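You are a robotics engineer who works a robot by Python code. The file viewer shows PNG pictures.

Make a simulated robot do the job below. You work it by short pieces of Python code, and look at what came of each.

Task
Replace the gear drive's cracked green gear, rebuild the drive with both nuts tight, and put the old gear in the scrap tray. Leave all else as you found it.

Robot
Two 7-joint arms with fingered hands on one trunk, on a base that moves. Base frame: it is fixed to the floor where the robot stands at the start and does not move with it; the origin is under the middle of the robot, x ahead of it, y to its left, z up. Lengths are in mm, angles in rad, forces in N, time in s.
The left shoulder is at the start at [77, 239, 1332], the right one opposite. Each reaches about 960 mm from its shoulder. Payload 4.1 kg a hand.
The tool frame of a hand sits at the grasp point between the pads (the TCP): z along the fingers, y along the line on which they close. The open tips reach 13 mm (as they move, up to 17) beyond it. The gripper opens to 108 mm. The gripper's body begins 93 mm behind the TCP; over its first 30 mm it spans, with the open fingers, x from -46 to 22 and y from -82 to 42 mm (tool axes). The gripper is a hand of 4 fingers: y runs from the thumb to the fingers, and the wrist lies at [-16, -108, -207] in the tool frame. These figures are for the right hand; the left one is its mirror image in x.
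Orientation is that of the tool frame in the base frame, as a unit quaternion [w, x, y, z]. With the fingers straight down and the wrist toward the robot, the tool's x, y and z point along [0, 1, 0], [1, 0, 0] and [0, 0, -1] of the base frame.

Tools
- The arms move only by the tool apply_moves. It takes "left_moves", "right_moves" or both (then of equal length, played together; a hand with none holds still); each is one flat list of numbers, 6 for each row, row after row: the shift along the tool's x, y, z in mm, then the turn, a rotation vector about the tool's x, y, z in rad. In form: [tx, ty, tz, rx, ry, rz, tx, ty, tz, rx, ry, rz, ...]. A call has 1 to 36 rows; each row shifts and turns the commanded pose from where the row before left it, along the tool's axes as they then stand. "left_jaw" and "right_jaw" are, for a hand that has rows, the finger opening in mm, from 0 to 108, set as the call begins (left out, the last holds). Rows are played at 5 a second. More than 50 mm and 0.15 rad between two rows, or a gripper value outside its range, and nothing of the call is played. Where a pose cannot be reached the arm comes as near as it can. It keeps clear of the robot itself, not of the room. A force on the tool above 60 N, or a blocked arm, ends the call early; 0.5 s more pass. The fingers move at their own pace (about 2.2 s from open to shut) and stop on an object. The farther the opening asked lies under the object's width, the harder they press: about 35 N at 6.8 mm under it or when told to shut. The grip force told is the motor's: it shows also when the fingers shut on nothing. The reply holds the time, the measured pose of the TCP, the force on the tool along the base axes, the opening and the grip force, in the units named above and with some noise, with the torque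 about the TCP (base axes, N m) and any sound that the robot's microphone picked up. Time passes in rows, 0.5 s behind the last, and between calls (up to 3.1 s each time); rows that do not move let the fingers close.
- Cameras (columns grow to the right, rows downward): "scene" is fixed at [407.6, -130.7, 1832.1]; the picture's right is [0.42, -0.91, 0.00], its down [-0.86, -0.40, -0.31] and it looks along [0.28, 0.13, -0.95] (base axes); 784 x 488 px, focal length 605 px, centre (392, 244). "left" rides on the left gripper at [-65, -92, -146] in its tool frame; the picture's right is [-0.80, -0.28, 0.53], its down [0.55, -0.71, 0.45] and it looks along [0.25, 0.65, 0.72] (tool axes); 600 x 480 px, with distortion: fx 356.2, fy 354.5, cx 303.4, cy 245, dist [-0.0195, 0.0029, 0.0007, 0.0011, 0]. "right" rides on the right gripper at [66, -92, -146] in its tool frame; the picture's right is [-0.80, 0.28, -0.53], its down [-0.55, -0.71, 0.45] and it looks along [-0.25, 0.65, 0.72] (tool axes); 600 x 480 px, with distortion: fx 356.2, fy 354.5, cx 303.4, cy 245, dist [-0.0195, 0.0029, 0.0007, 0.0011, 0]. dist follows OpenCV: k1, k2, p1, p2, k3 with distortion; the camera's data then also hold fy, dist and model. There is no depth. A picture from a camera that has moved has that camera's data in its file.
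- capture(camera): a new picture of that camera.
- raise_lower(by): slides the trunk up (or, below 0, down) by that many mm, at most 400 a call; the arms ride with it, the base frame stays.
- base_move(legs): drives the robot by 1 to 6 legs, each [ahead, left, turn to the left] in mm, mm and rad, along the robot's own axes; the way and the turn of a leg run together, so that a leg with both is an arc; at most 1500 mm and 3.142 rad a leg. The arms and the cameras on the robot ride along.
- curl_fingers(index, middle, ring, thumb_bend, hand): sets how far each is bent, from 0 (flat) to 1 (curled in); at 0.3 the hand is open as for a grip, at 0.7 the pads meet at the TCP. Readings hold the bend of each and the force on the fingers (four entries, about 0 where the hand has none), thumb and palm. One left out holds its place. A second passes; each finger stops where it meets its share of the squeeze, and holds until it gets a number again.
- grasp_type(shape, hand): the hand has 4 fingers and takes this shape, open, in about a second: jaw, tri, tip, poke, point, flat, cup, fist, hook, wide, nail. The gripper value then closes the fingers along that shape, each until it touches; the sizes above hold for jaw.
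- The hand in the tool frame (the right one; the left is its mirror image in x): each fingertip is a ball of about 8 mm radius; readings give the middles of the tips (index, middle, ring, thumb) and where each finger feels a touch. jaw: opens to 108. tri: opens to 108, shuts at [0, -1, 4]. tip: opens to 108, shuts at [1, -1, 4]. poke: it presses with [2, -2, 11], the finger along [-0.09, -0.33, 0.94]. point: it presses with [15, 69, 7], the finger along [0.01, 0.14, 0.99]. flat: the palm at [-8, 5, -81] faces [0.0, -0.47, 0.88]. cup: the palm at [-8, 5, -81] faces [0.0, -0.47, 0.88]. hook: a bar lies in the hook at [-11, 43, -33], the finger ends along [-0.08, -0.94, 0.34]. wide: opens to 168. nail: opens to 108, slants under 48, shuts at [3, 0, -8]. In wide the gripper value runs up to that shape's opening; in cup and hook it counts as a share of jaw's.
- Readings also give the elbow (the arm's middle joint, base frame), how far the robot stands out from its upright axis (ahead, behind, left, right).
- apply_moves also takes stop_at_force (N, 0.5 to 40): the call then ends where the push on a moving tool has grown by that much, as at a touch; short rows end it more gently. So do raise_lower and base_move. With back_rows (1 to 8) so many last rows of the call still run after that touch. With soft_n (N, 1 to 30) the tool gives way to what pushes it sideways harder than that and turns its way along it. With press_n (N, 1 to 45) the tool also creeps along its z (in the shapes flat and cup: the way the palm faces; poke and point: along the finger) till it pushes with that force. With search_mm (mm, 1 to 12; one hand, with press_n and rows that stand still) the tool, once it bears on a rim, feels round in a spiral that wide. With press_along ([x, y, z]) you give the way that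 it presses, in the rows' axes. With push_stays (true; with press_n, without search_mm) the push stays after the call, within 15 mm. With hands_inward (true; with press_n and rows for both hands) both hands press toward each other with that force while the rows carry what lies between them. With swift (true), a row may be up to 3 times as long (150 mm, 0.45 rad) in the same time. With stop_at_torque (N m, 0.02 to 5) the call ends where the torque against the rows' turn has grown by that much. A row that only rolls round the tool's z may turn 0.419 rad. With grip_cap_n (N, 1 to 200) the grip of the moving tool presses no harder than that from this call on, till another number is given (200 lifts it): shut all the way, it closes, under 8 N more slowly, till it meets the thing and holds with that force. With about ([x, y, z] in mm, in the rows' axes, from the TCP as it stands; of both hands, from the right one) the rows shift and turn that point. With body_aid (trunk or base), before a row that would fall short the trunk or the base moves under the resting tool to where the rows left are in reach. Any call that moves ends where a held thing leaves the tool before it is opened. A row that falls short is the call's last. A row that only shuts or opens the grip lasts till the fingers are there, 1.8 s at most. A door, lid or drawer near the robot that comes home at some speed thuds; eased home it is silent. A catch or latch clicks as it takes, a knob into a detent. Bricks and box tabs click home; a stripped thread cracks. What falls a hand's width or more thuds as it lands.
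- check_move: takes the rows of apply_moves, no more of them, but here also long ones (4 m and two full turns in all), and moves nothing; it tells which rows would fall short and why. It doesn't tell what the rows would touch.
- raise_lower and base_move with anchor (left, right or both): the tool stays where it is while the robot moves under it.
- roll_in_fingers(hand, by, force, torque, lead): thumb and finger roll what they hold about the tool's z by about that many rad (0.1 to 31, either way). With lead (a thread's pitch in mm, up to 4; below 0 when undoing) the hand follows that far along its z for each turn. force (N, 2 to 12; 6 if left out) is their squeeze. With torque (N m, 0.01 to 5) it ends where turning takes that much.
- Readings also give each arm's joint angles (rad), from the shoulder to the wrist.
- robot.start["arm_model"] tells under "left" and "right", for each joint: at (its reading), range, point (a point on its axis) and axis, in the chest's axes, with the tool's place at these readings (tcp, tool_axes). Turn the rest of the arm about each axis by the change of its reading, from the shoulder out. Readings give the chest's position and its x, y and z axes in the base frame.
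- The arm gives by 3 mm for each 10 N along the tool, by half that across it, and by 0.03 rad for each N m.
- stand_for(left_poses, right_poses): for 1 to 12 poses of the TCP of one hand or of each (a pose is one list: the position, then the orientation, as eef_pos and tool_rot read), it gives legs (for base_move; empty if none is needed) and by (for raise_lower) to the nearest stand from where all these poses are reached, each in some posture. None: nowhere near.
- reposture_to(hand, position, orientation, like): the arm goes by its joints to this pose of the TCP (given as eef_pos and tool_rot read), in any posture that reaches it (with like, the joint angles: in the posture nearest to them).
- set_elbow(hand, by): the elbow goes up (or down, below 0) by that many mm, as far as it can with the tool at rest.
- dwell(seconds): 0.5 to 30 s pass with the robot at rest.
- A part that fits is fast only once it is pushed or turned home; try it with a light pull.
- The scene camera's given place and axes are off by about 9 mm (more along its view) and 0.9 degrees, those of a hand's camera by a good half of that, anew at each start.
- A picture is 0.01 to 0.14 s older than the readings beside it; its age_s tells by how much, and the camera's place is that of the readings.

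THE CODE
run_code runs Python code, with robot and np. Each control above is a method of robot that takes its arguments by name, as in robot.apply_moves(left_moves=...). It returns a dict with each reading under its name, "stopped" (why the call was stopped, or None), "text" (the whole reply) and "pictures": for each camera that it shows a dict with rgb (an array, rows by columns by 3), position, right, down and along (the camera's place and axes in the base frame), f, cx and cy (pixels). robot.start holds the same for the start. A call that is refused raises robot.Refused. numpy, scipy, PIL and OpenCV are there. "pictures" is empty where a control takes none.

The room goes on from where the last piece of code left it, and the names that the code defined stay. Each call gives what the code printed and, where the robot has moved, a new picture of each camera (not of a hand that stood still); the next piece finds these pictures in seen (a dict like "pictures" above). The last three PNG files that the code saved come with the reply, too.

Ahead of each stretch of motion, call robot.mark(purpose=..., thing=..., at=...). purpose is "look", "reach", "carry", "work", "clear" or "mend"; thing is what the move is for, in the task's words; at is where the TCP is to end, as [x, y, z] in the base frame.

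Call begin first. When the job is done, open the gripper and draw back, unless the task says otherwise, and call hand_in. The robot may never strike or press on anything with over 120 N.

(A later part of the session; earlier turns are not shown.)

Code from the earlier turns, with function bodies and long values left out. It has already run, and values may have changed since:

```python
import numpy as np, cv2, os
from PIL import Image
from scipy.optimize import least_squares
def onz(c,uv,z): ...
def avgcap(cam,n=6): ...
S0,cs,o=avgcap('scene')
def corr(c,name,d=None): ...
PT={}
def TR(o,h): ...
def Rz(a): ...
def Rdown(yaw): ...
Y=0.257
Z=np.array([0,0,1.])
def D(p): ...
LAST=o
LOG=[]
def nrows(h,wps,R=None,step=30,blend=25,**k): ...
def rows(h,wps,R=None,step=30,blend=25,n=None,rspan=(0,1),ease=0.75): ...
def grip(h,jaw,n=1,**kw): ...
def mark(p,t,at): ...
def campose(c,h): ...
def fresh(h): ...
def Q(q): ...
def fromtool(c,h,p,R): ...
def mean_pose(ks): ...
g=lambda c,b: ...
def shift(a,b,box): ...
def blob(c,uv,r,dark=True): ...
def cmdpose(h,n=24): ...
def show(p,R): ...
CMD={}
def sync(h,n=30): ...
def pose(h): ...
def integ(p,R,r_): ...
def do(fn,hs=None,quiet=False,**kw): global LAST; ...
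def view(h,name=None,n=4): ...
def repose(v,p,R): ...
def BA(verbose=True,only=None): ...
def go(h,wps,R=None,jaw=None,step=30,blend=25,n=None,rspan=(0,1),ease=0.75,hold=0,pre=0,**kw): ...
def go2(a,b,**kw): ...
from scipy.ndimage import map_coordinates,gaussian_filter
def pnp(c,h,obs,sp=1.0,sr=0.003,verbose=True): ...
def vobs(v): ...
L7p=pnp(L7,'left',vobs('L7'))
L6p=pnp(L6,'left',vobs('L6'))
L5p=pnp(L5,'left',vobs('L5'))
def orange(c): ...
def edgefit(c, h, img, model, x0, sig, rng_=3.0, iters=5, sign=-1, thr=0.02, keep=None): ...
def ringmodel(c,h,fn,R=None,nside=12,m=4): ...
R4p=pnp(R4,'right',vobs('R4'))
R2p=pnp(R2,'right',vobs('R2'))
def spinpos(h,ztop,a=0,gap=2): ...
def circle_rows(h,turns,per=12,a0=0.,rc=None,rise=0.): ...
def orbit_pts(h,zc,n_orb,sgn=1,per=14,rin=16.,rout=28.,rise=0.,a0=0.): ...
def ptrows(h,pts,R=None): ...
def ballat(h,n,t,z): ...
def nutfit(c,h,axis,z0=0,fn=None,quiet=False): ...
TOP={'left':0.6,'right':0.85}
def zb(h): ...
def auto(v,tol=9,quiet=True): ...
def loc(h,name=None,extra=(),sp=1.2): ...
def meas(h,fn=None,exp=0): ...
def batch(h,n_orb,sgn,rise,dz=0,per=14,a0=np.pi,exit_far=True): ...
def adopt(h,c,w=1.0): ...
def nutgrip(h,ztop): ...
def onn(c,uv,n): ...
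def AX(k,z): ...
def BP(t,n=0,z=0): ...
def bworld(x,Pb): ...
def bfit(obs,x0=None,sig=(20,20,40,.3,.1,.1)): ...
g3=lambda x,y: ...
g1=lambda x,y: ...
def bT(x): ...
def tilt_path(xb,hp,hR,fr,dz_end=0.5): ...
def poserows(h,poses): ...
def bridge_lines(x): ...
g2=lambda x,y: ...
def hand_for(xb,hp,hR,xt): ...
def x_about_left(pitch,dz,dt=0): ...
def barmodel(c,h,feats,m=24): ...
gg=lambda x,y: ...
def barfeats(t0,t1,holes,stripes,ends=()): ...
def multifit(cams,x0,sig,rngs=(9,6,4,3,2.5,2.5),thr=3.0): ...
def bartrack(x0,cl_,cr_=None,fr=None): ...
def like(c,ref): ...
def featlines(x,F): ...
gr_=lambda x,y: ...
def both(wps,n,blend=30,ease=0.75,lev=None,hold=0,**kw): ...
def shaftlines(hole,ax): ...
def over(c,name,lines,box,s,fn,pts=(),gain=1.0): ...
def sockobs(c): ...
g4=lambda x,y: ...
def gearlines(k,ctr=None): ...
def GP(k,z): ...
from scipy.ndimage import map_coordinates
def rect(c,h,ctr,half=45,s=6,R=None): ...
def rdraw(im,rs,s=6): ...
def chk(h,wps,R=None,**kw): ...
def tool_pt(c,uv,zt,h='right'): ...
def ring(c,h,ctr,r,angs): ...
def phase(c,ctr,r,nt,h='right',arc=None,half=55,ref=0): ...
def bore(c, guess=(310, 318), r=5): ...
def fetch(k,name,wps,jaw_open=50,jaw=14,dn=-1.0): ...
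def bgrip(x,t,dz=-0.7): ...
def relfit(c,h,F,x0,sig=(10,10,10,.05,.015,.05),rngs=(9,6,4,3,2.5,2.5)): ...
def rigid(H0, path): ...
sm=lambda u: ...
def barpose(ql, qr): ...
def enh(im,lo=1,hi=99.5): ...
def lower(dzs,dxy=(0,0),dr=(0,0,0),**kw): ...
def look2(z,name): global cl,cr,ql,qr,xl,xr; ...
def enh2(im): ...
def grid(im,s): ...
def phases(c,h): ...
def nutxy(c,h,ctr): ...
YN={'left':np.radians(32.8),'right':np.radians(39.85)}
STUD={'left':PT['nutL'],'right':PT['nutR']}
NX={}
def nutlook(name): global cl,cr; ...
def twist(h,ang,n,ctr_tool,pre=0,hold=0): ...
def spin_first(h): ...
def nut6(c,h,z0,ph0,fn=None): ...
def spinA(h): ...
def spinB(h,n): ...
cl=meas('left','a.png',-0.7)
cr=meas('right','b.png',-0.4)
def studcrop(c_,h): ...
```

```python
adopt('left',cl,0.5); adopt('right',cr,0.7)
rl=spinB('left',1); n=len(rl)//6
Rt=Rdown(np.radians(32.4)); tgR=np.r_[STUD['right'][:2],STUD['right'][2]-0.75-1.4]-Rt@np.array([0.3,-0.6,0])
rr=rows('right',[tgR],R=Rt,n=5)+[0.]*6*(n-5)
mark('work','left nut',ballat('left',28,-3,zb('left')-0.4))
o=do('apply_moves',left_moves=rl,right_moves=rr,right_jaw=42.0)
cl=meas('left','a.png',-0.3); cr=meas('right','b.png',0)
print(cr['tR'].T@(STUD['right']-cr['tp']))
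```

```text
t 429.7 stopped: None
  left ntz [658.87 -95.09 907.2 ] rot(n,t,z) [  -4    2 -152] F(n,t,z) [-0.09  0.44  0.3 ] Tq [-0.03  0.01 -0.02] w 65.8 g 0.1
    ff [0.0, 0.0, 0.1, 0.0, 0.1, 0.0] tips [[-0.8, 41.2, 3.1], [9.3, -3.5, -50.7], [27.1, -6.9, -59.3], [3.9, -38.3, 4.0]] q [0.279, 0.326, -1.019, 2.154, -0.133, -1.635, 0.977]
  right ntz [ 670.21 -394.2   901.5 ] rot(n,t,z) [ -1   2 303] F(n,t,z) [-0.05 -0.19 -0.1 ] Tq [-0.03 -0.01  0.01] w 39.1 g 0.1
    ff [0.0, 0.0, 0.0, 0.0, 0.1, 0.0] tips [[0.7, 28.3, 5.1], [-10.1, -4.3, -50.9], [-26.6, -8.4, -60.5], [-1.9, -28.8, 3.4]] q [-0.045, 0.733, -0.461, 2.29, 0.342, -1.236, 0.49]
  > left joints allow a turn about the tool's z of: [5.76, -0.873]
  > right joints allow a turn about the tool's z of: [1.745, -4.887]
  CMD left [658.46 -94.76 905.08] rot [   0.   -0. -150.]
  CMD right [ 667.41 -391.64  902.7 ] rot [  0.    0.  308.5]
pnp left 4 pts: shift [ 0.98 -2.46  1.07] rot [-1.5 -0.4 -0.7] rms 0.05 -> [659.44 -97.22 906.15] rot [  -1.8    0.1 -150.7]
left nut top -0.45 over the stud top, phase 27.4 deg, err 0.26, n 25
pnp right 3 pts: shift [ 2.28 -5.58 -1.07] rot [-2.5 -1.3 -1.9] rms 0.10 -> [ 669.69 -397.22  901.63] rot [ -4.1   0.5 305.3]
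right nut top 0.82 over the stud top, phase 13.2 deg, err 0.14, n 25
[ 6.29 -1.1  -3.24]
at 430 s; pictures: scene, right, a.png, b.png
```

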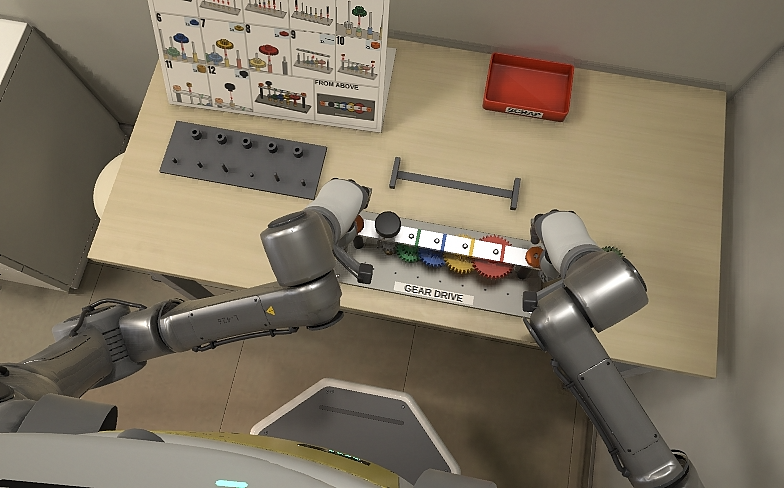

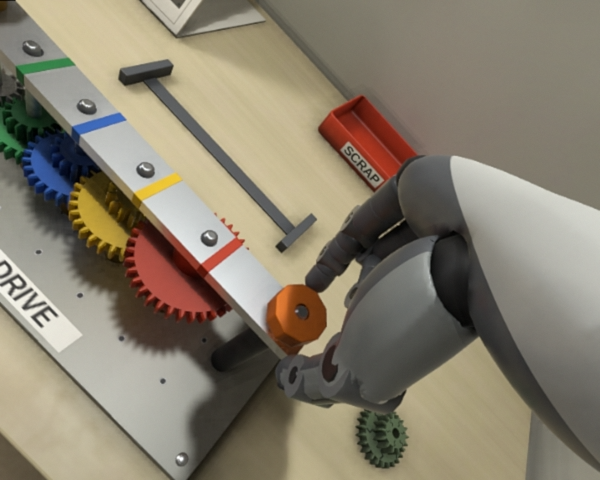

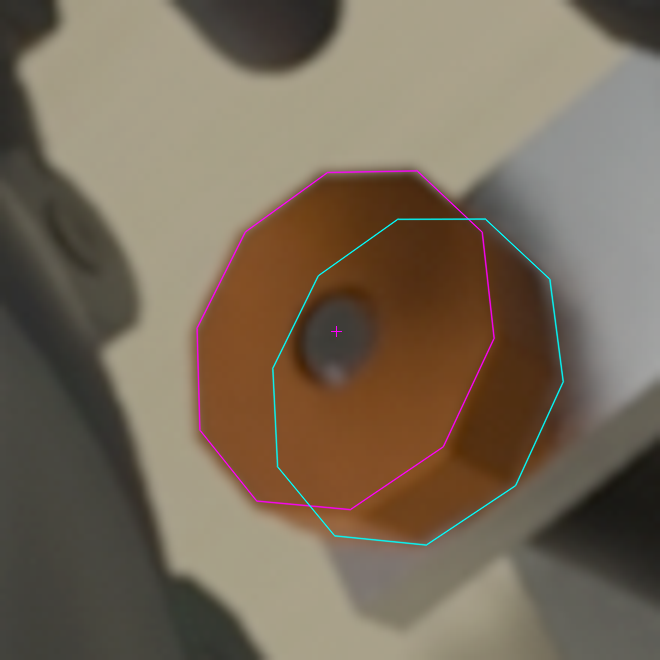

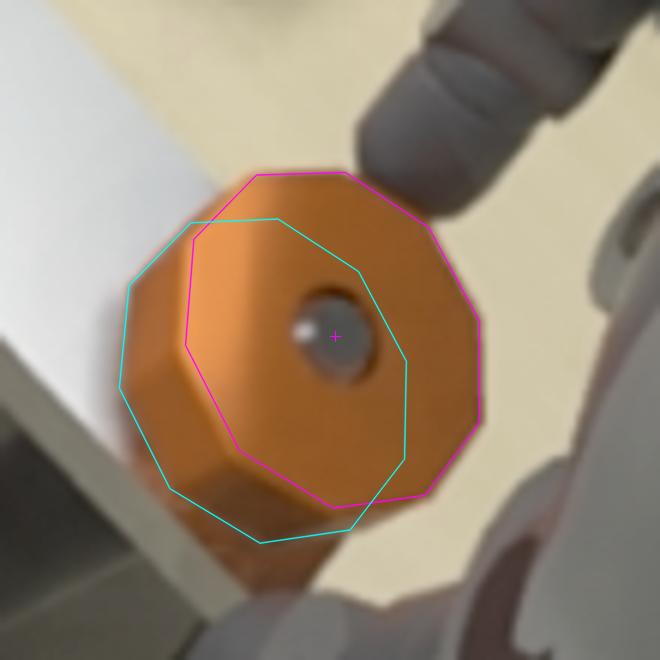

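```python
for h in YN:
    p,R=cmdpose(h,30); print(h,'true cmd',show(p,R),'| belief',show(*CMD[h]),'| read',show(*TR(LAST,h)))
print(LAST['text'][-260:])
cs,_,_=avgcap('scene',8)
a=cv2.resize(S0['rgb'][195:330,320:560],None,fx=5,fy=5,interpolation=cv2.INTER_CUBIC); b=cv2.resize(cs['rgb'][195:330,320:560],None,fx=5,fy=5,interpolation=cv2.INTER_CUBIC)
Image.fromarray(np.vstack([a,b])).save('c.png')
def shiftpx(A,B,box):
    x0,y0,x1,y1=box; g=lambda im:cv2.GaussianBlur(cv2.cvtColor(im,cv2.COLOR_RGB2GRAY).astype(np.float32),(0,0),0.7)
    Wm=np.array([[1,0,x0],[0,1,y0]],np.float32); _,Wm=cv2.findTransformECC(g(A)[y0:y1,x0:x1],g(B),Wm,cv2.MOTION_TRANSLATION,(3,100,1e-5),None,1); return Wm[:,2]-[x0,y0]
for nm,box,z in(('label',(398,278,470,304),789),('rest',(490,178,525,212),790),('tray',(480,50,580,125),800),('pegs',(165,125,230,180),790)):
    d=shiftpx(S0['rgb'],cs['rgb'],box); u=np.array([(box[0]+box[2])/2,(box[1]+box[3])/2]); cc=corr(cs,'scene'); print(nm,d,D(onz(cc,u+d,z)-onz(cc,u,z)))
```

```text
left true cmd [658.05 -95.27 906.2 ] rot [   1.    -1.9 -149.4] | belief [658.46 -94.76 905.08] rot [   0.   -0. -150.] | read [658.87 -95.09 907.2 ] rot [  -4.     1.9 -152.3]
right true cmd [ 667.93 -391.47  902.15] rot [ -0.5   1.4 309. ] | belief [ 667.41 -391.64  902.7 ] rot [  0.    0.  308.5] | read [ 670.21 -394.2   901.5 ] rot [ -1.2   1.6 303.3]
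87]
trunk travel left (down, up): [-839.0, 101.0]
robot x, y, heading: [223.7, -70.0, 0.262]
stands out: [520.0, 289.0, 405.0, 566.0]
chest position: [227.1, -71.0, 1331.7]
chest axes: [[0.9659, 0.259, -0.0017], [-0.259, 0.9659, 0.0003], [0.0017, 0.0002, 1.0]]
label [-0.    0.01] [-0.01  0.    0.  ]
rest [0.01 0.  ] [-0.01 -0.01  0.  ]
tray [ 0.02 -0.01] [ 0.03 -0.03  0.  ]
pegs [0. 0.] [ 0.   -0.01  0.  ]
at 430 s; pictures: scene, c.png
```

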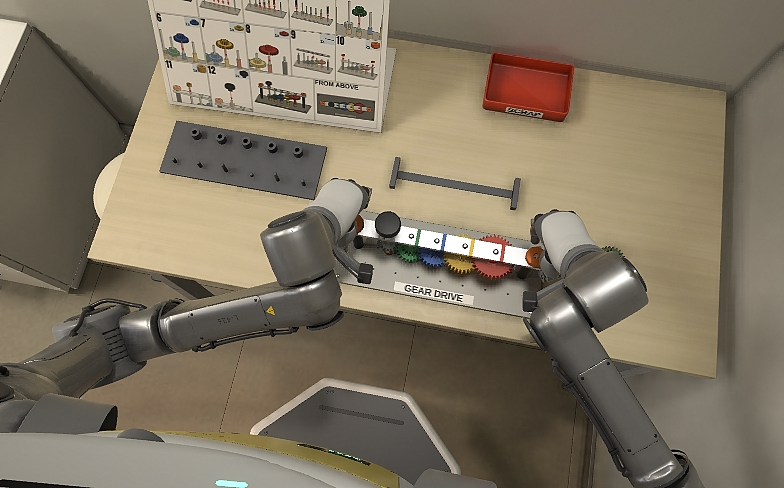

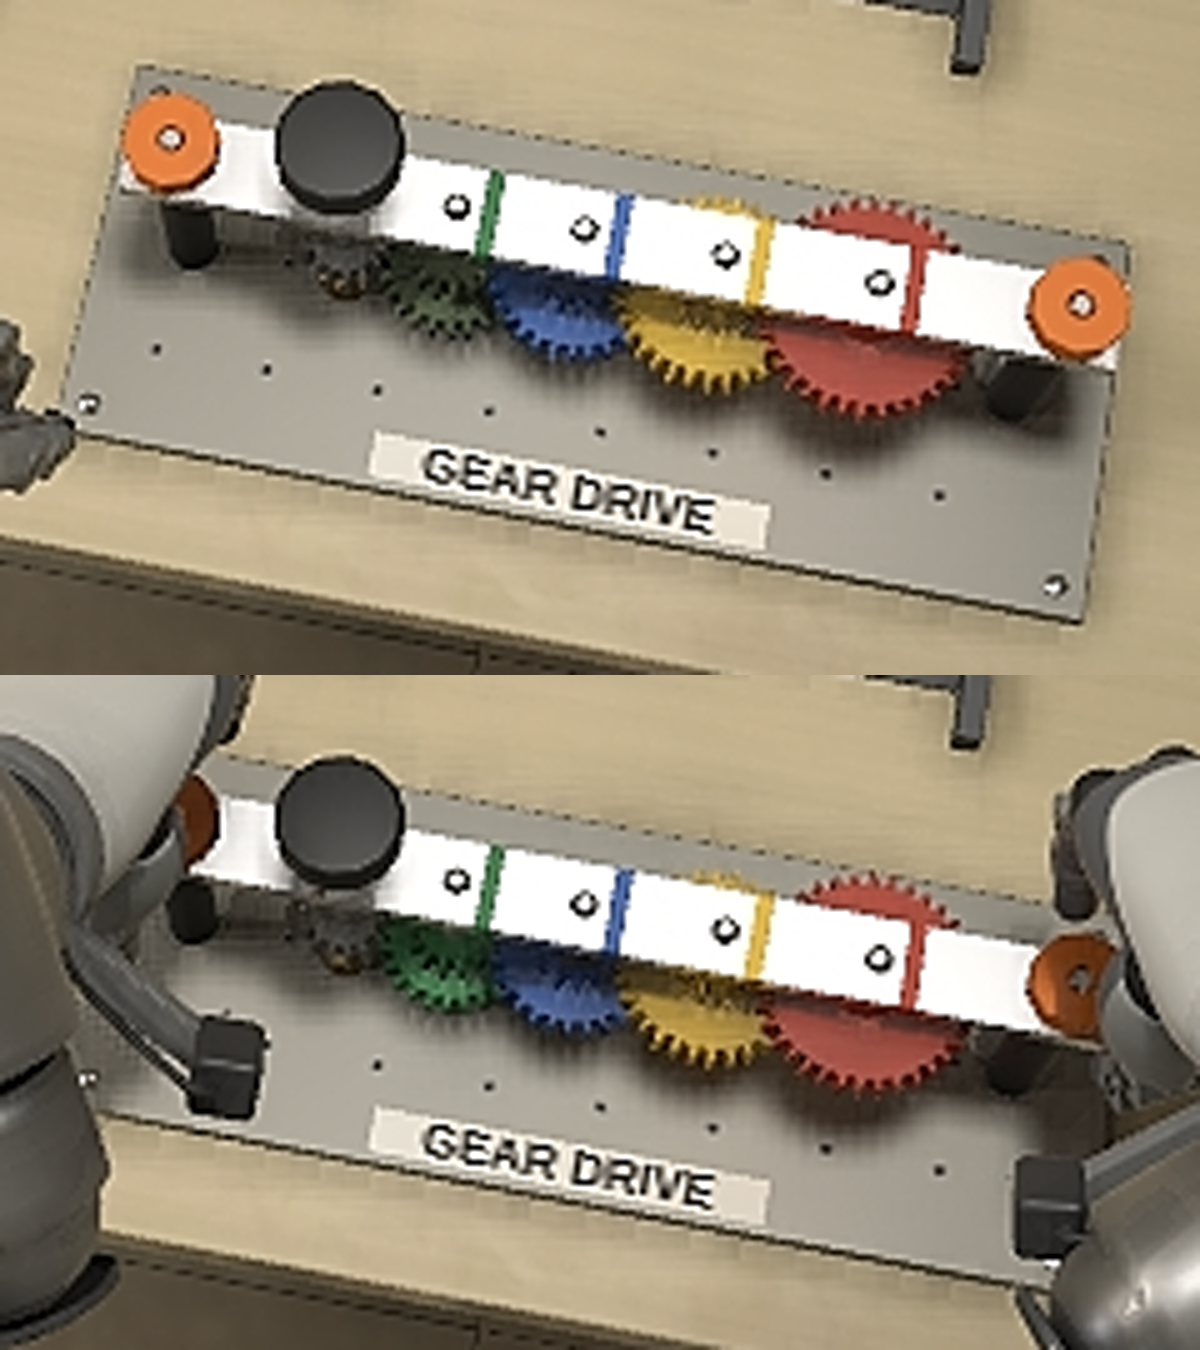

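```python
cl=meas('left','a.png',0); TOP['right']=-0.7; cr=meas('right','b.png',0)
for h,c_ in(('left',cl),('right',cr)):
    print(h,'stud in tool',c_['tR'].T@(STUD[h]-c_['tp']), 'rep cam',D(c_['rep']),'pnp cam',D(c_['position']))
    X,ph=nutxy(c_,h,STUD[h]-0.6*Z); print(c_['tR'].T@(X-c_['tp']))
over(cr,'right',bridge_lines(np.zeros(6)),(0,0,600,480),2,'c.png',pts=[PT['h%d'%i] for i in range(1,9)])
print(D(LAST['right_elbow']), LAST['right_joint angles'])
```

```text
pnp left 4 pts: shift [ 0.98 -2.46  1.08] rot [-1.5 -0.4 -0.7] rms 0.05 -> [659.44 -97.21 906.16] rot [  -1.8    0.1 -150.7]
left nut top -0.41 over the stud top, phase 28.7 deg, err 0.29, n 25
pnp right 3 pts: shift [ 2.3  -5.56 -1.09] rot [-2.5 -1.3 -1.8] rms 0.10 -> [ 669.71 -397.2   901.61] rot [ -4.2   0.5 305.4]
right nut top 0.80 over the stud top, phase 13.0 deg, err 0.15, n 25
left stud in tool [1.35 7.6  1.29] rep cam [ 558.49 -146.16 1055.  ] pnp cam [ 558.76 -147.4  1052.28]
left [667.05 -96.68 904.27] phase 28.167900603221074 err 0.08155573426343335
[1.67 7.44 1.89]
right stud in tool [ 6.28 -1.12 -3.26] rep cam [ 561.8  -358.99 1046.4 ] pnp cam [ 562.1  -361.31 1047.44]
right [ 667.92 -392.01  904.25] phase 13.679927730836297 err 0.16933698487787027
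[ 5.48 -0.15 -2.66]
[ 282.37 -609.8  1038.7 ] [-0.045, 0.733, -0.461, 2.29, 0.342, -1.236, 0.49]
at 430 s; pictures: a.png, b.png, c.png
```

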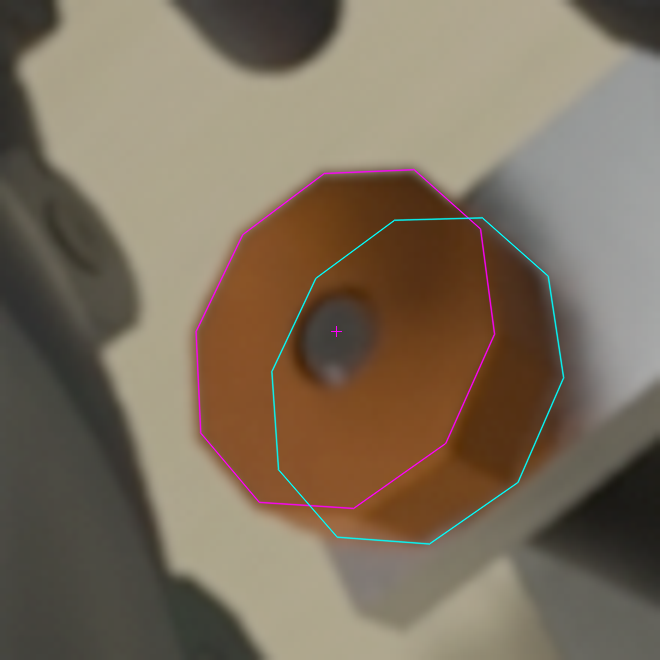

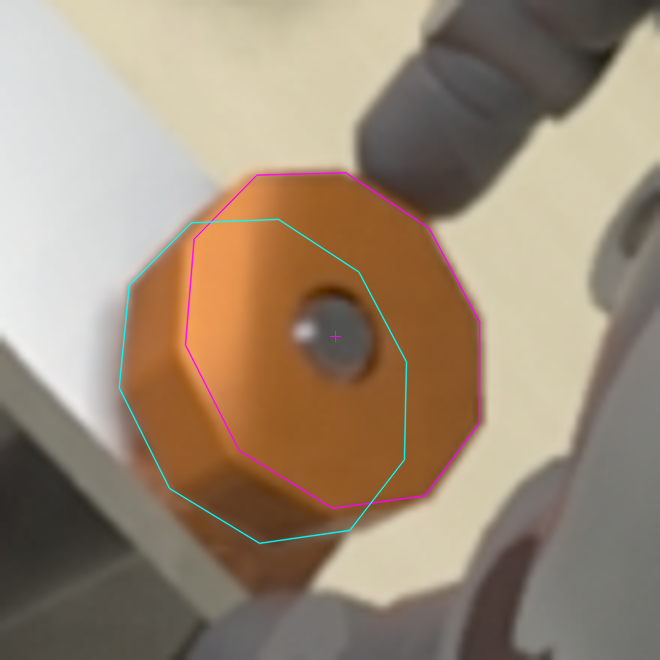

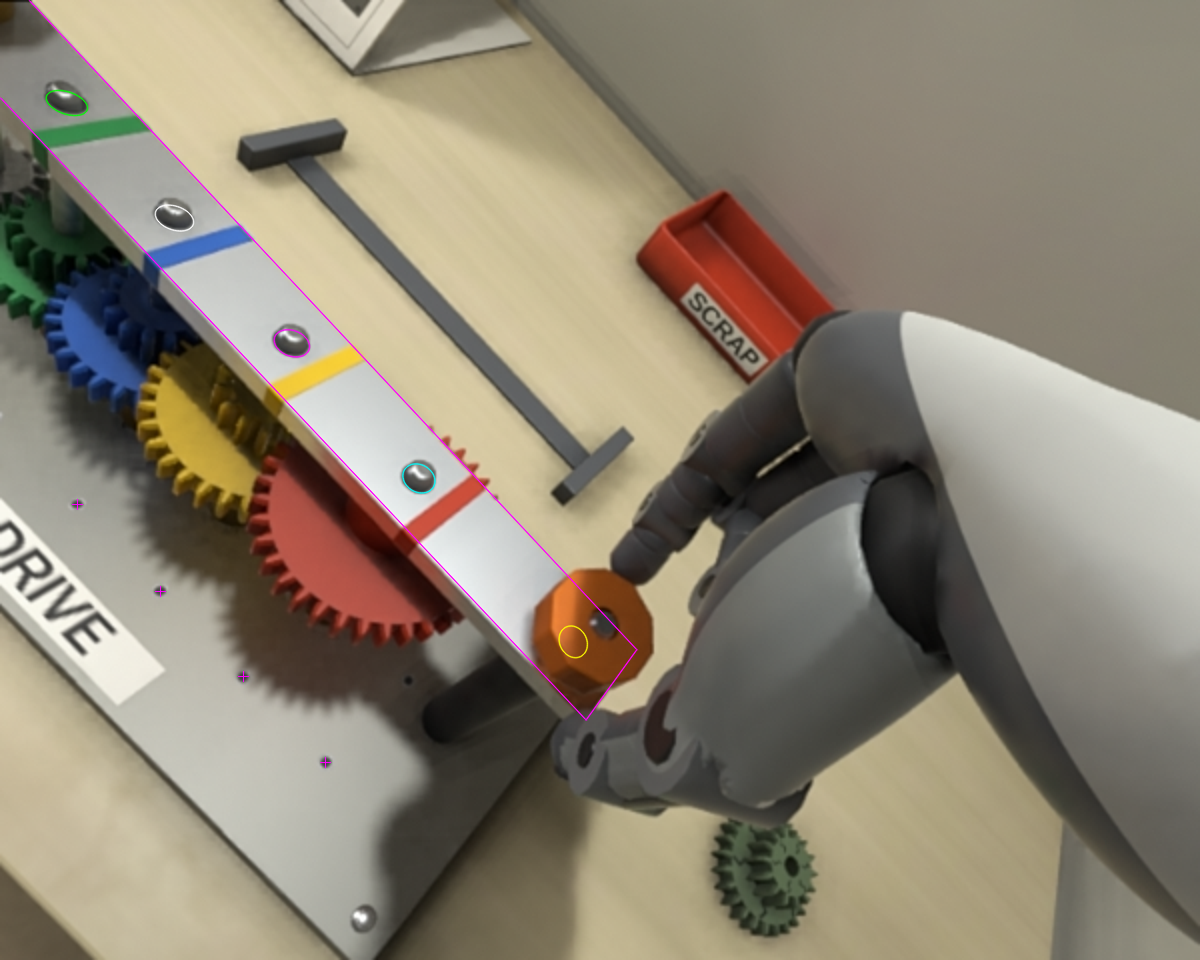

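```python
adopt('left',cl,1.0); adopt('right',cr,0.8)
Lt=Rdown(np.radians(10.3)); tgL=np.r_[STUD['left'][:2],STUD['left'][2]-0.5-1.4]-Lt@np.array([0.6,-1.0,0])
mark('reach','both nuts',tgL)
o=go2(dict(wps=[tgL],R=Lt,jaw=44,step=5),dict(wps=[tgR],R=Rt,step=5))
TOP['left']=-0.5; TOP['right']=-0.7
cl=meas('left','a.png',0); cr=meas('right','b.png',0)
for h,c_ in(('left',cl),('right',cr)):
    X,ph=nutxy(c_,h,STUD[h]-0.6*Z); NX[h]=c_['tR'].T@(X-c_['tp']); print(h,'nut in tool',NX[h],'stud in tool',c_['tR'].T@(STUD[h]-c_['tp']))
```

```text
t 431.6 stopped: None
  left ntz [667.54 -95.93 903.7 ] rot(n,t,z) [  3   0 -78] F(n,t,z) [-0.58  0.15 -0.5 ] Tq [-0.02  0.01 -0.05] w 43.9 g 0.1
    ff [0.0, 0.1, 0.1, 0.1, 0.0, 0.1] tips [[-0.9, 29.7, 4.3], [9.3, -3.5, -50.7], [27.1, -6.9, -59.3], [2.9, -29.3, 3.3]] q [0.283, 0.295, -1.009, 2.11, -0.166, -1.655, 1.016]
  right ntz [ 666.17 -387.97  903.  ] rot(n,t,z) [  0   3 303] F(n,t,z) [ 0.11 -0.75  0.7 ] Tq [-0.01 -0.06 -0.01] w 39.1 g 0.1
    ff [0.1, 0.1, 0.0, 0.0, 0.0, 0.0] tips [[0.7, 28.3, 5.1], [-10.1, -4.3, -50.9], [-26.6, -8.4, -60.5], [-1.9, -28.8, 3.4]] q [-0.042, 0.721, -0.473, 2.306, 0.325, -1.257, 0.501]
  > left joints allow a turn about the tool's z of: [5.76, -0.873]
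  > right joints allow a turn about the tool's z of: [1.745, -4.887]
  CMD left [668.1  -97.7  902.97] rot [  0.   -0.  -77.2]
  CMD right [ 667.41 -391.64  902.7 ] rot [  0.    0.  308.5]
pnp left 4 pts: shift [-1.01  1.86  0.59] rot [ 1.1  0.8 -1.8] rms 0.05 -> [667.09 -95.84 903.56] rot [  2.    0.7 -78.9]
left nut top -0.14 over the stud top, phase 28.1 deg, err 0.09, n 25
pnp right 5 pts: shift [-1.29  3.9   0.6 ] rot [ 2.9  0.9 -0.5] rms 0.08 -> [ 666.12 -387.74  903.29] rot [  2.6   2.4 306.8]
right nut top -0.41 over the stud top, phase 14.6 deg, err 0.25, n 19
left [667.59 -96.92 904.27] phase 27.822363315532566 err 0.06282212125266828
left nut in tool [-1.03  0.59 -0.71] stud in tool [-1.17  0.16 -1.31]
right [ 666.87 -392.05  904.25] phase 14.114111553775578 err 0.009195943939678557
right nut in tool [-4.32 -0.58 -0.97] stud in tool [-3.8  -0.55 -1.56]
at 432 s; pictures: scene, right, left, a.png, b.png
```

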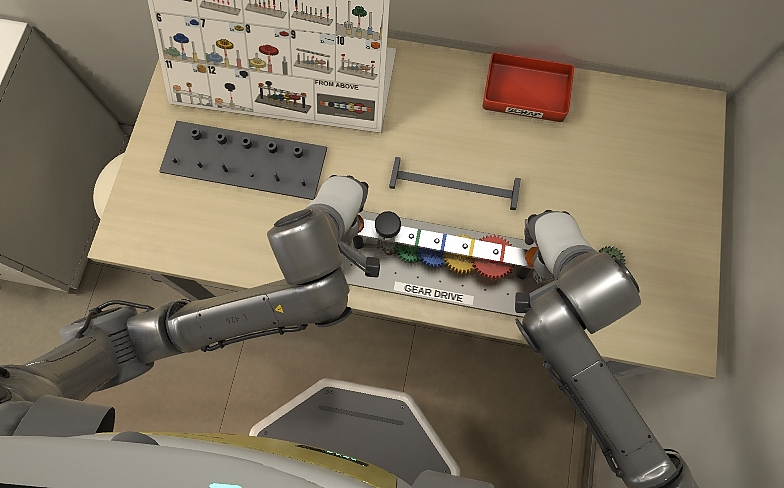

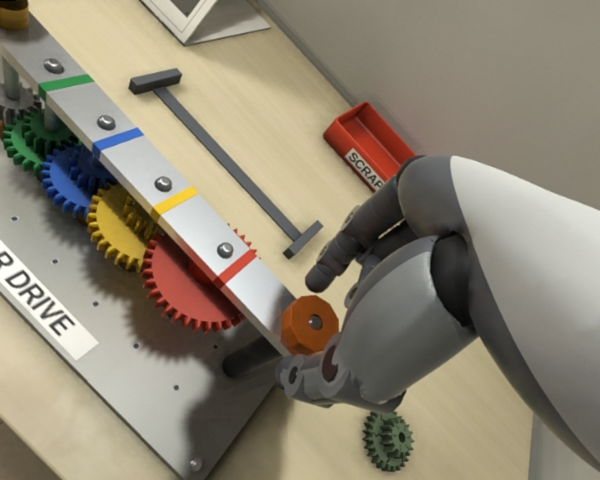

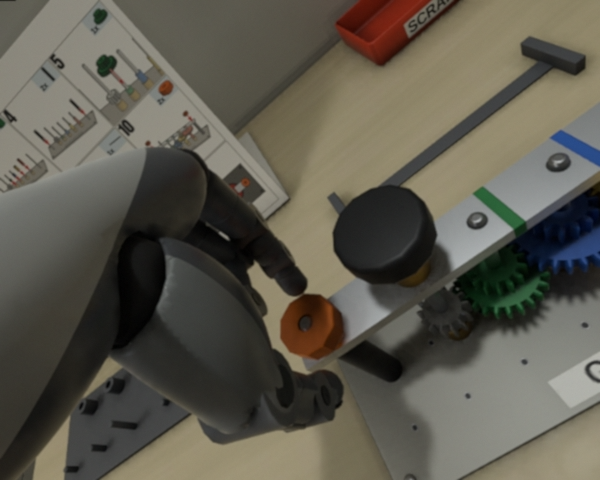

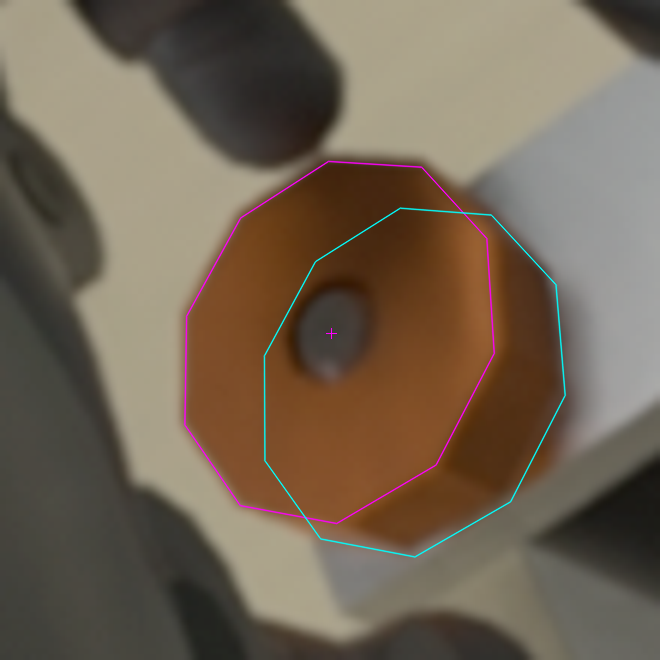

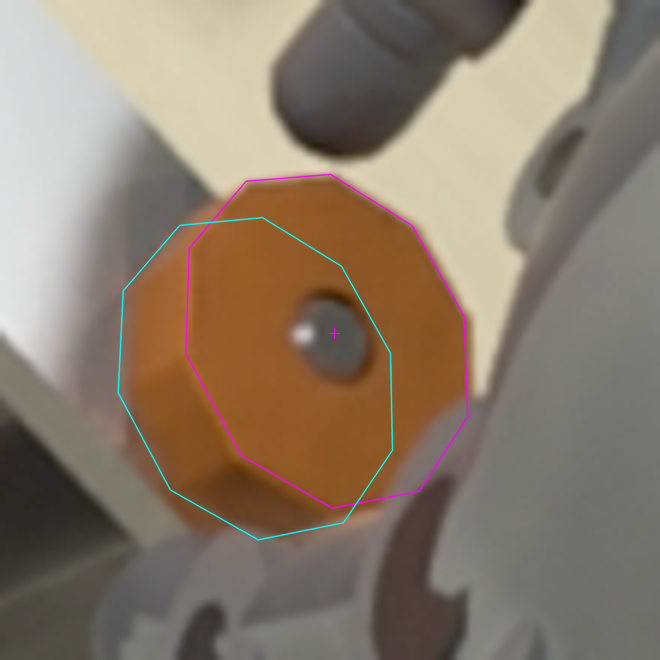

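```python
adopt('left',cl,1.0); adopt('right',cr,1.0)
mark('reach','both nuts',tgL)
o=do('apply_moves',left_moves=ptrows('left',[tgL]*2),right_moves=ptrows('right',[tgR]*2))
cl=loc('left'); cr=loc('right'); ok=True
for h,c_ in(('left',cl),('right',cr)):
    X,ph=nutxy(c_,h,STUD[h]-0.6*Z); NX[h]=c_['tR'].T@(X-c_['tp']); print(h,'nut in tool',NX[h]); ok&=abs(NX[h][0])<1.8
if ok:
    o=do('apply_moves',left_moves=[0.]*6*3,right_moves=[0.]*6*3,left_jaw=0,right_jaw=0,grip_cap_n=25)
    cl=meas('left','a.png',0); cr=meas('right','b.png',0)
```

```text
t 432.4 stopped: None
  left ntz [668.32 -97.68 902.4 ] rot(n,t,z) [  3   0 -78] F(n,t,z) [ 0.49  0.29 -0.3 ] Tq [0.02 0.   0.01] w 43.9 g 0.1
    ff [0.0, 0.1, 0.0, 0.1, 0.1, 0.0] tips [[-0.9, 29.7, 4.3], [9.3, -3.5, -50.7], [27.1, -6.9, -59.3], [2.9, -29.3, 3.3]] q [0.286, 0.29, -1.011, 2.103, -0.168, -1.653, 1.018]
  right ntz [ 667.55 -390.19  903.1 ] rot(n,t,z) [  0   3 306] F(n,t,z) [-0.85 -0.09 -0.3 ] Tq [0.03 0.   0.01] w 39.1 g 0.1
    ff [0.0, 0.1, 0.0, 0.0, 0.0, 0.0] tips [[0.7, 28.3, 5.1], [-10.1, -4.3, -50.9], [-26.6, -8.4, -60.5], [-1.9, -28.8, 3.4]] q [-0.042, 0.726, -0.468, 2.299, 0.335, -1.248, 0.496]
  > left joints allow a turn about the tool's z of: [5.76, -0.873]
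  > right joints allow a turn about the tool's z of: [1.745, -4.887]
  CMD left [668.1  -97.7  902.97] rot [  0.   -0.  -77.2]
  CMD right [ 667.41 -391.64  902.7 ] rot [  0.    0.  308.5]
pnp left 4 pts: shift [ 0.07 -0.1  -0.01] rot [ 0.3 -0.1 -1.6] rms 0.04 -> [668.17 -97.8  902.95] rot [  1.7  -0.2 -78.6]
pnp right 4 pts: shift [-0.03  0.49  0.14] rot [ 0.9  0.1 -0.8] rms 0.12 -> [ 667.38 -391.16  902.84] rot [  0.4   1.6 306.1]
left [667.51 -96.75 904.27] phase 28.306230423332103 err 0.057748380789664426
left nut in tool [ 1.   -0.74 -1.31]
right [ 666.85 -392.04  904.25] phase 14.242485196833966 err 0.09120475568590909
right nut in tool [-0.68 -0.77 -1.41]
t 434.3 stopped: None
  left ntz [668.36 -98.73 902.8 ] rot(n,t,z) [  0   0 -80] F(n,t,z) [ 0.35 -2.99  0.  ] Tq [-0.03 -0.   -0.08] w 23.9 g 24.7
    ff [24.5, 0.0, 0.0, 0.0, 22.6, 0.1] tips [[0.2, 20.1, 4.6], [9.9, -3.7, -60.2], [26.1, -5.8, -68.6], [1.3, -21.0, 2.8]] q [0.286, 0.29, -1.011, 2.101, -0.168, -1.649, 1.018]
  right ntz [ 667.52 -389.88  902.6 ] rot(n,t,z) [  0   3 308] F(n,t,z) [-0.45  2.6   0.3 ] Tq [ 0.04 -0.    0.09] w 23.2 g 24.8
    ff [25.0, 0.0, 0.1, 0.0, 24.5, 0.0] tips [[0.8, 19.4, 4.1], [-9.3, -3.7, -62.1], [-27.2, -6.6, -69.6], [-0.5, -21.0, 3.6]] q [-0.042, 0.726, -0.468, 2.299, 0.335, -1.246, 0.494]
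  > left_mean force: [0.56, -0.92, 0.1]
  > left_touch: [[0.5, 15.6, 3.7], -, -, [1.4, -15.4, 3.5]]
  > right_mean force: [-0.14, 0.83, 0.14]
  > right_touch: [[-0.5, 14.5, 4.1], -, -, [-0.7, -15.6, 2.8]]
  > left joints allow a turn about the tool's z of: [5.76, -0.873]
  > right joints allow a turn about the tool's z of: [1.745, -4.887]
  CMD left [668.1  -97.7  902.97] rot [  0.   -0.  -77.2]
  CMD right [ 667.41 -391.64  902.7 ] rot [  0.    0.  308.5]
pnp left 4 pts: shift [-0.01 -1.14 -0.25] rot [-0.2 -0.1 -2.3] rms 0.07 -> [668.09 -98.84 902.72] rot [  0.   -0.6 -81.1]
left nut top -0.05 over the stud top, phase 28.2 deg, err 0.06, n 20
pnp right 4 pts: shift [-0.44  1.22 -0.23] rot [0.9 0.3 0.2] rms 0.13 -> [ 666.97 -390.42  902.46] rot [  0.6   2.3 308. ]
right nut top -0.11 over the stud top, phase 10.1 deg, err 0.17, n 19
at 434 s; pictures: scene, right, left, a.png, b.png
```

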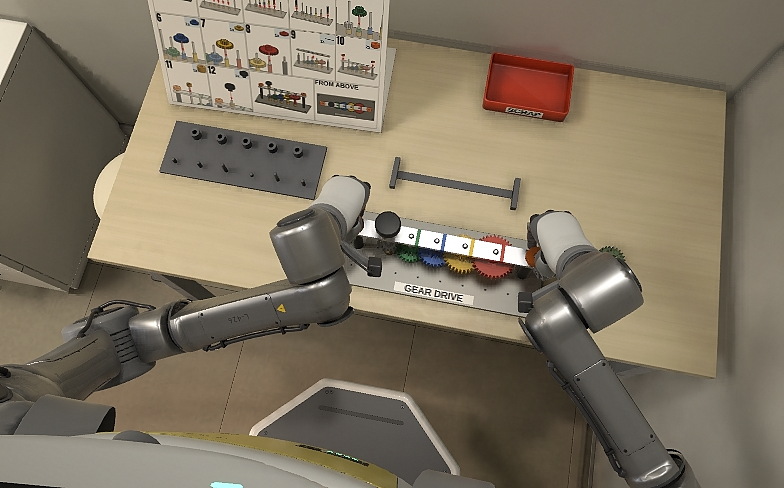

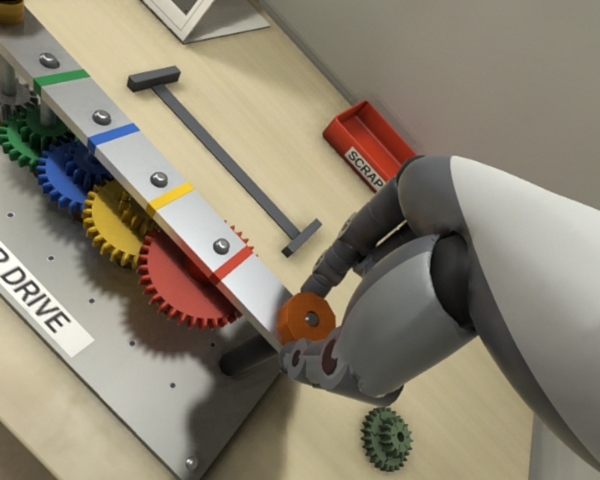

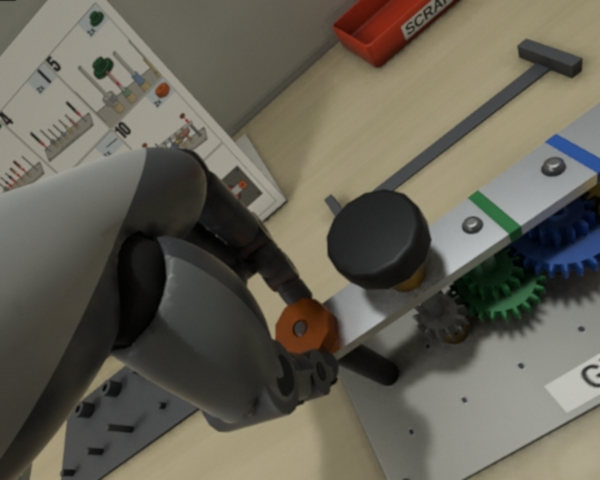

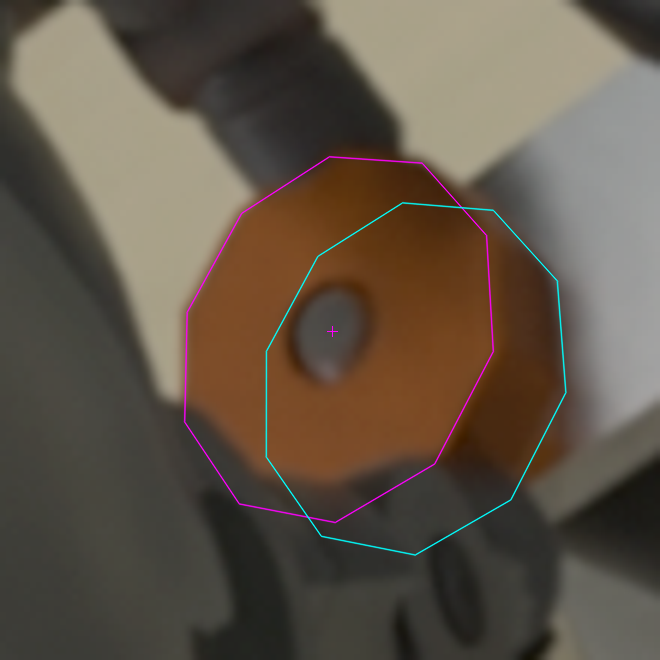

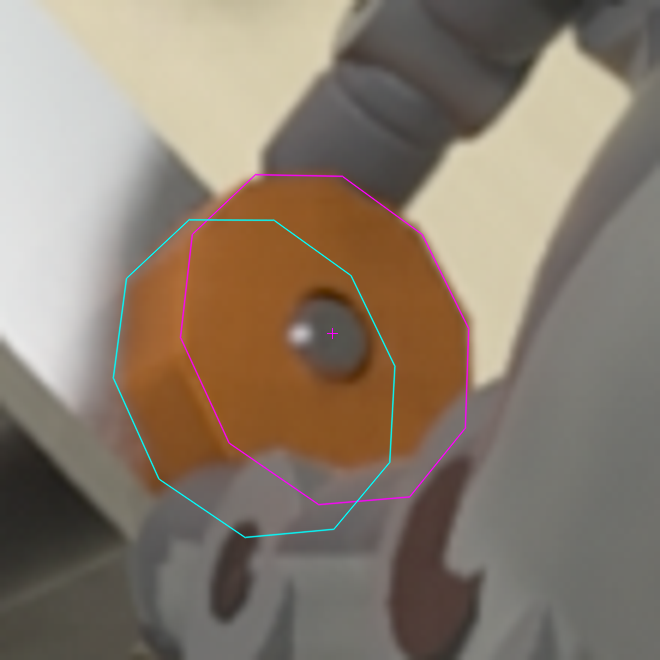

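```python
def nphase(h):
    c_=loc(h); X,ph=nutxy(c_,h,STUD[h]-0.5*Z); return c_
mark('work','right nut',pose('right')[0])
o=do('apply_moves',right_moves=twist('right',0.8,20,np.array([-0.6,-0.8,0])),stop_at_torque=0.14); cr=nphase('right')
mark('work','left nut',pose('left')[0])
o=do('apply_moves',left_moves=twist('left',0.56,14,np.array([1.0,-0.6,0])),stop_at_torque=0.28); cl=nphase('left')
print([l for l in o['text'].split('\n') if 'sound' in l or 'torque' in l])
```

```text
t 437.4 stopped: stopped in row 10 (right hand): the torque grew by the amount asked; the commanded pose is now the measured one
  right ntz [ 667.57 -390.51  901.4 ] rot(n,t,z) [  2   7 -46] F(n,t,z) [ 2.09  0.48 -0.1 ] Tq [ 0.01 -0.04  0.18] w 24.1 g 24.8
    ff [23.9, 0.0, 0.0, 0.1, 22.7, 0.1] tips [[3.1, 19.2, 4.7], [-8.7, -3.3, -63.2], [-27.1, -4.1, -71.2], [-0.5, -21.0, 3.6]] q [-0.052, 0.565, -0.48, 2.285, 0.054, -1.438, 0.744]
  > left_touch: [[0.7, 15.7, 3.4], -, -, [3.1, -17.0, 3.5]]
  > right_touch: [[2.3, 15.3, 4.2], -, -, [-1.1, -16.2, 2.9]]
  > right joints allow a turn about the tool's z of: [1.396, -5.236]
  > stopped in row 10 (right hand): the torque grew by the amount asked; the commanded pose is now the measured one
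  CMD right [ 667.55 -391.42  902.39] rot [ -2.6   2.8 -51. ]
no landmarks
right [ 666.75 -392.19  904.35] phase 12.769440990894719 err 0.13802256490565207
t 440.0 stopped: stopped in row 8 (left hand): the torque grew by the amount asked; the commanded pose is now the measured one
  left ntz [668.04 -99.16 902.4 ] rot(n,t,z) [   1   -2 -355] F(n,t,z) [ 0.63 -0.37 -0.1 ] Tq [-0.04 -0.05  0.24] w 23.6 g 25.8
    ff [23.7, 0.0, 0.1, 0.0, 23.6, 0.0] tips [[0.2, 20.1, 4.6], [8.6, -1.6, -63.3], [27.2, -4.8, -71.5], [1.4, -20.2, 2.1]] q [0.314, 0.391, -1.012, 2.152, -0.003, -1.501, 0.843]
  > left_touch: [[0.2, 15.3, 3.8], -, -, [1.2, -15.0, 2.6]]
  > right_touch: [[1.2, 15.7, 4.2], -, -, [-1.6, -15.7, 3.2]]
  > left joints allow a turn about the tool's z of: [5.585, -1.047]
  > stopped in row 8 (left hand): the torque grew by the amount asked; the commanded pose is now the measured one
  CMD left [667.29 -98.54 902.39] rot [   2.1   -2.  -357.7]
pnp left 5 pts: shift [ 0.28 -0.19 -0.23] rot [-0.5 -0.3  1.6] rms 0.07 -> [667.57 -98.72 902.16] rot [   1.2   -3.  -354.6]
left [667.31 -97.34 904.37] phase 31.998014349153962 err 0.29024120822844107
['left_torque: [-0.03, -0.06, 0.24]', 'right_torque: [0.01, -0.03, 0.14]', 'stopped in row 8 (left hand): the torque grew by the amount asked; the commanded pose is now the measured one']
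at 440 s; pictures: scene, right, left
```

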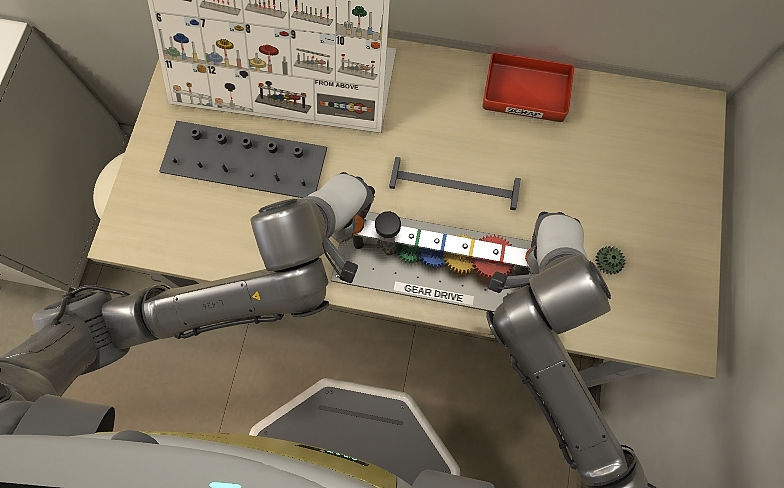

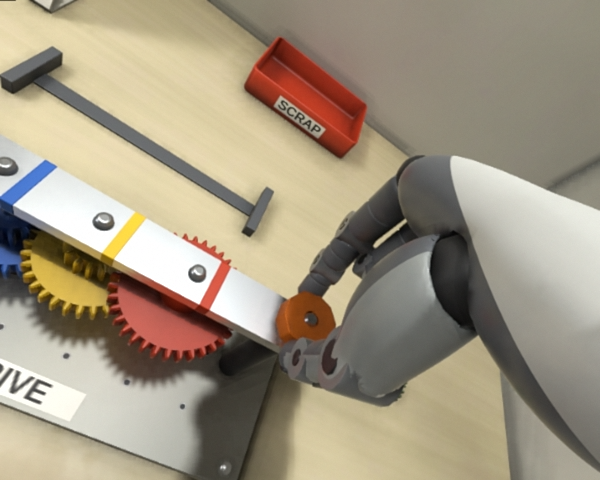

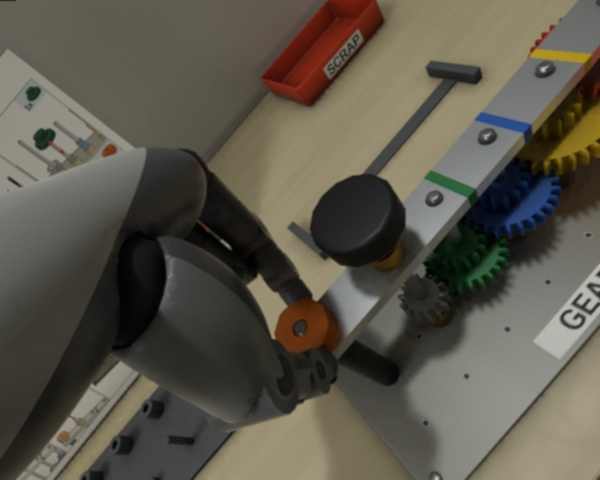

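```python
cl=loc('left'); cr=loc('right')
def rr_(c_,h,ph):
    im=enh(rect(c_,h,STUD[h]-0.5*Z,22,10)); a=np.radians(ph)-Y+np.arange(11)*np.pi/5
    P2=np.c_[220-155*np.sin(a),220-155*np.cos(a)]; cv2.polylines(im,[np.round(P2*16).astype(np.int32)],False,(0,255,255),1,cv2.LINE_AA,4); return im
Image.fromarray(np.hstack([rr_(cl,'left',28.2),rr_(cr,'right',14.2)])).resize((1540,770),Image.BICUBIC).save('a.png')
std=('time','left_','right_','left j','right j','trunk','robot x','stands','chest','stopped in')
for i,(fn,kw,o_) in enumerate(LOG):
    ex=[l for l in o_['text'].split('\n') if not l.startswith(std)]
    if ex: print(i,fn,ex)
print(np.array(LOG[13][1]['right_moves']).reshape(-1,6)[:,5])
```

```text
pnp left 5 pts: shift [ 0.28 -0.19 -0.22] rot [-0.5 -0.3  1.6] rms 0.07 -> [667.57 -98.72 902.17] rot [   1.2   -3.  -354.6]
no landmarks
11 roll_in_fingers ['fingers rolled: -5.777', 'strokes: 6']
[-0.04 -0.04 -0.04 -0.04 -0.04 -0.1  -0.1  -0.1  -0.1 ]
at 440 s; pictures: a.png
```

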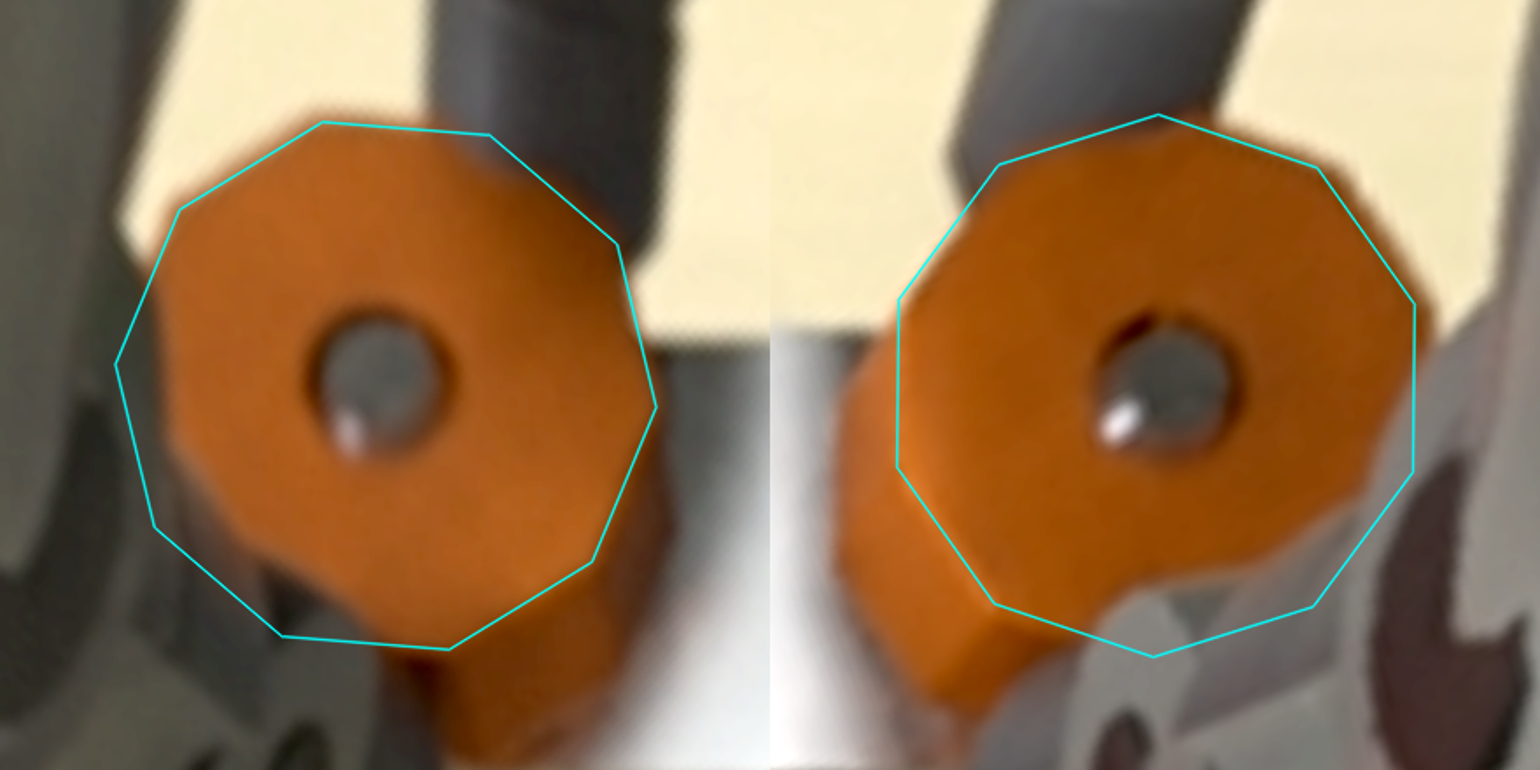

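```python
def studbore(c_,h,s=24):
    im=rect(c_,h,STUD[h],8,s).astype(float); m=im.shape[0]/2-0.5
    o_=(im[...,0]-im[...,2]); bl=im[...,2]
    d=D(c_['position']-STUD[h]); az=np.arctan2(d[1],d[0]); slope=np.hypot(*d[:2])/d[2]
    rs=np.arange(2.0,6.0,0.04); out={}
    for nm,img,sg in(('bore',o_,1),('stud',bl,-1)):
        pts=[]
        for a in az+np.radians(np.arange(50,311,10)):
            v=map_coordinates(gaussian_filter(img,2),[m-rs*s*np.cos(a),m-rs*s*np.sin(a)],order=1); g=sg*np.gradient(v); g=np.clip(g-0.5*g.max(),0,None); r=(g*rs).sum()/g.sum(); pts.append((r*np.cos(a),r*np.sin(a)))
        P_=np.array(pts); f=least_squares(lambda x:np.hypot(P_[:,0]-x[0],P_[:,1]-x[1])-x[2],[0,0,3.5],loss='soft_l1',f_scale=0.1); out[nm]=f.x
    off=out['bore'][:2]-out['stud'][:2]; u=-np.array([np.cos(az),np.sin(az)])
    print(h,'bore r %.2f stud r %.2f'%(out['bore'][2],out['stud'][2]),'nut top minus stud top ~ %.2f'%(off@u/slope),'cross %.2f'%np.cross(u,off))
    return enh(im.astype(np.uint8))
cl12={**cl,'rgb':view('left',None,12)['rgb']}; cr12={**cr,'rgb':view('right',None,12)['rgb']}
ims=[studbore(L6p,'left'),studbore(L5p,'left'),studbore(cl12,'left'),studbore(R4p,'right'),studbore(R2p,'right'),studbore(cr12,'right')]
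print('one turn undone:'); studbore(L7p,'left')
Image.fromarray(np.vstack([np.hstack(ims[:3]),np.hstack(ims[3:])])).save('a.png')
```

```text
left bore r 3.85 stud r 3.31 nut top minus stud top ~ 0.30 cross 0.27
left bore r 3.86 stud r 3.16 nut top minus stud top ~ 0.26 cross 0.16
left bore r 3.84 stud r 3.31 nut top minus stud top ~ 0.23 cross 0.17
right bore r 3.95 stud r 3.56 nut top minus stud top ~ 0.11 cross 0.03
right bore r 4.12 stud r 3.48 nut top minus stud top ~ 0.14 cross 0.09
right bore r 3.86 stud r 3.47 nut top minus stud top ~ -0.01 cross 0.16
one turn undone:
left bore r 3.86 stud r 3.17 nut top minus stud top ~ 0.82 cross 0.25
at 440 s; pictures: a.png
```

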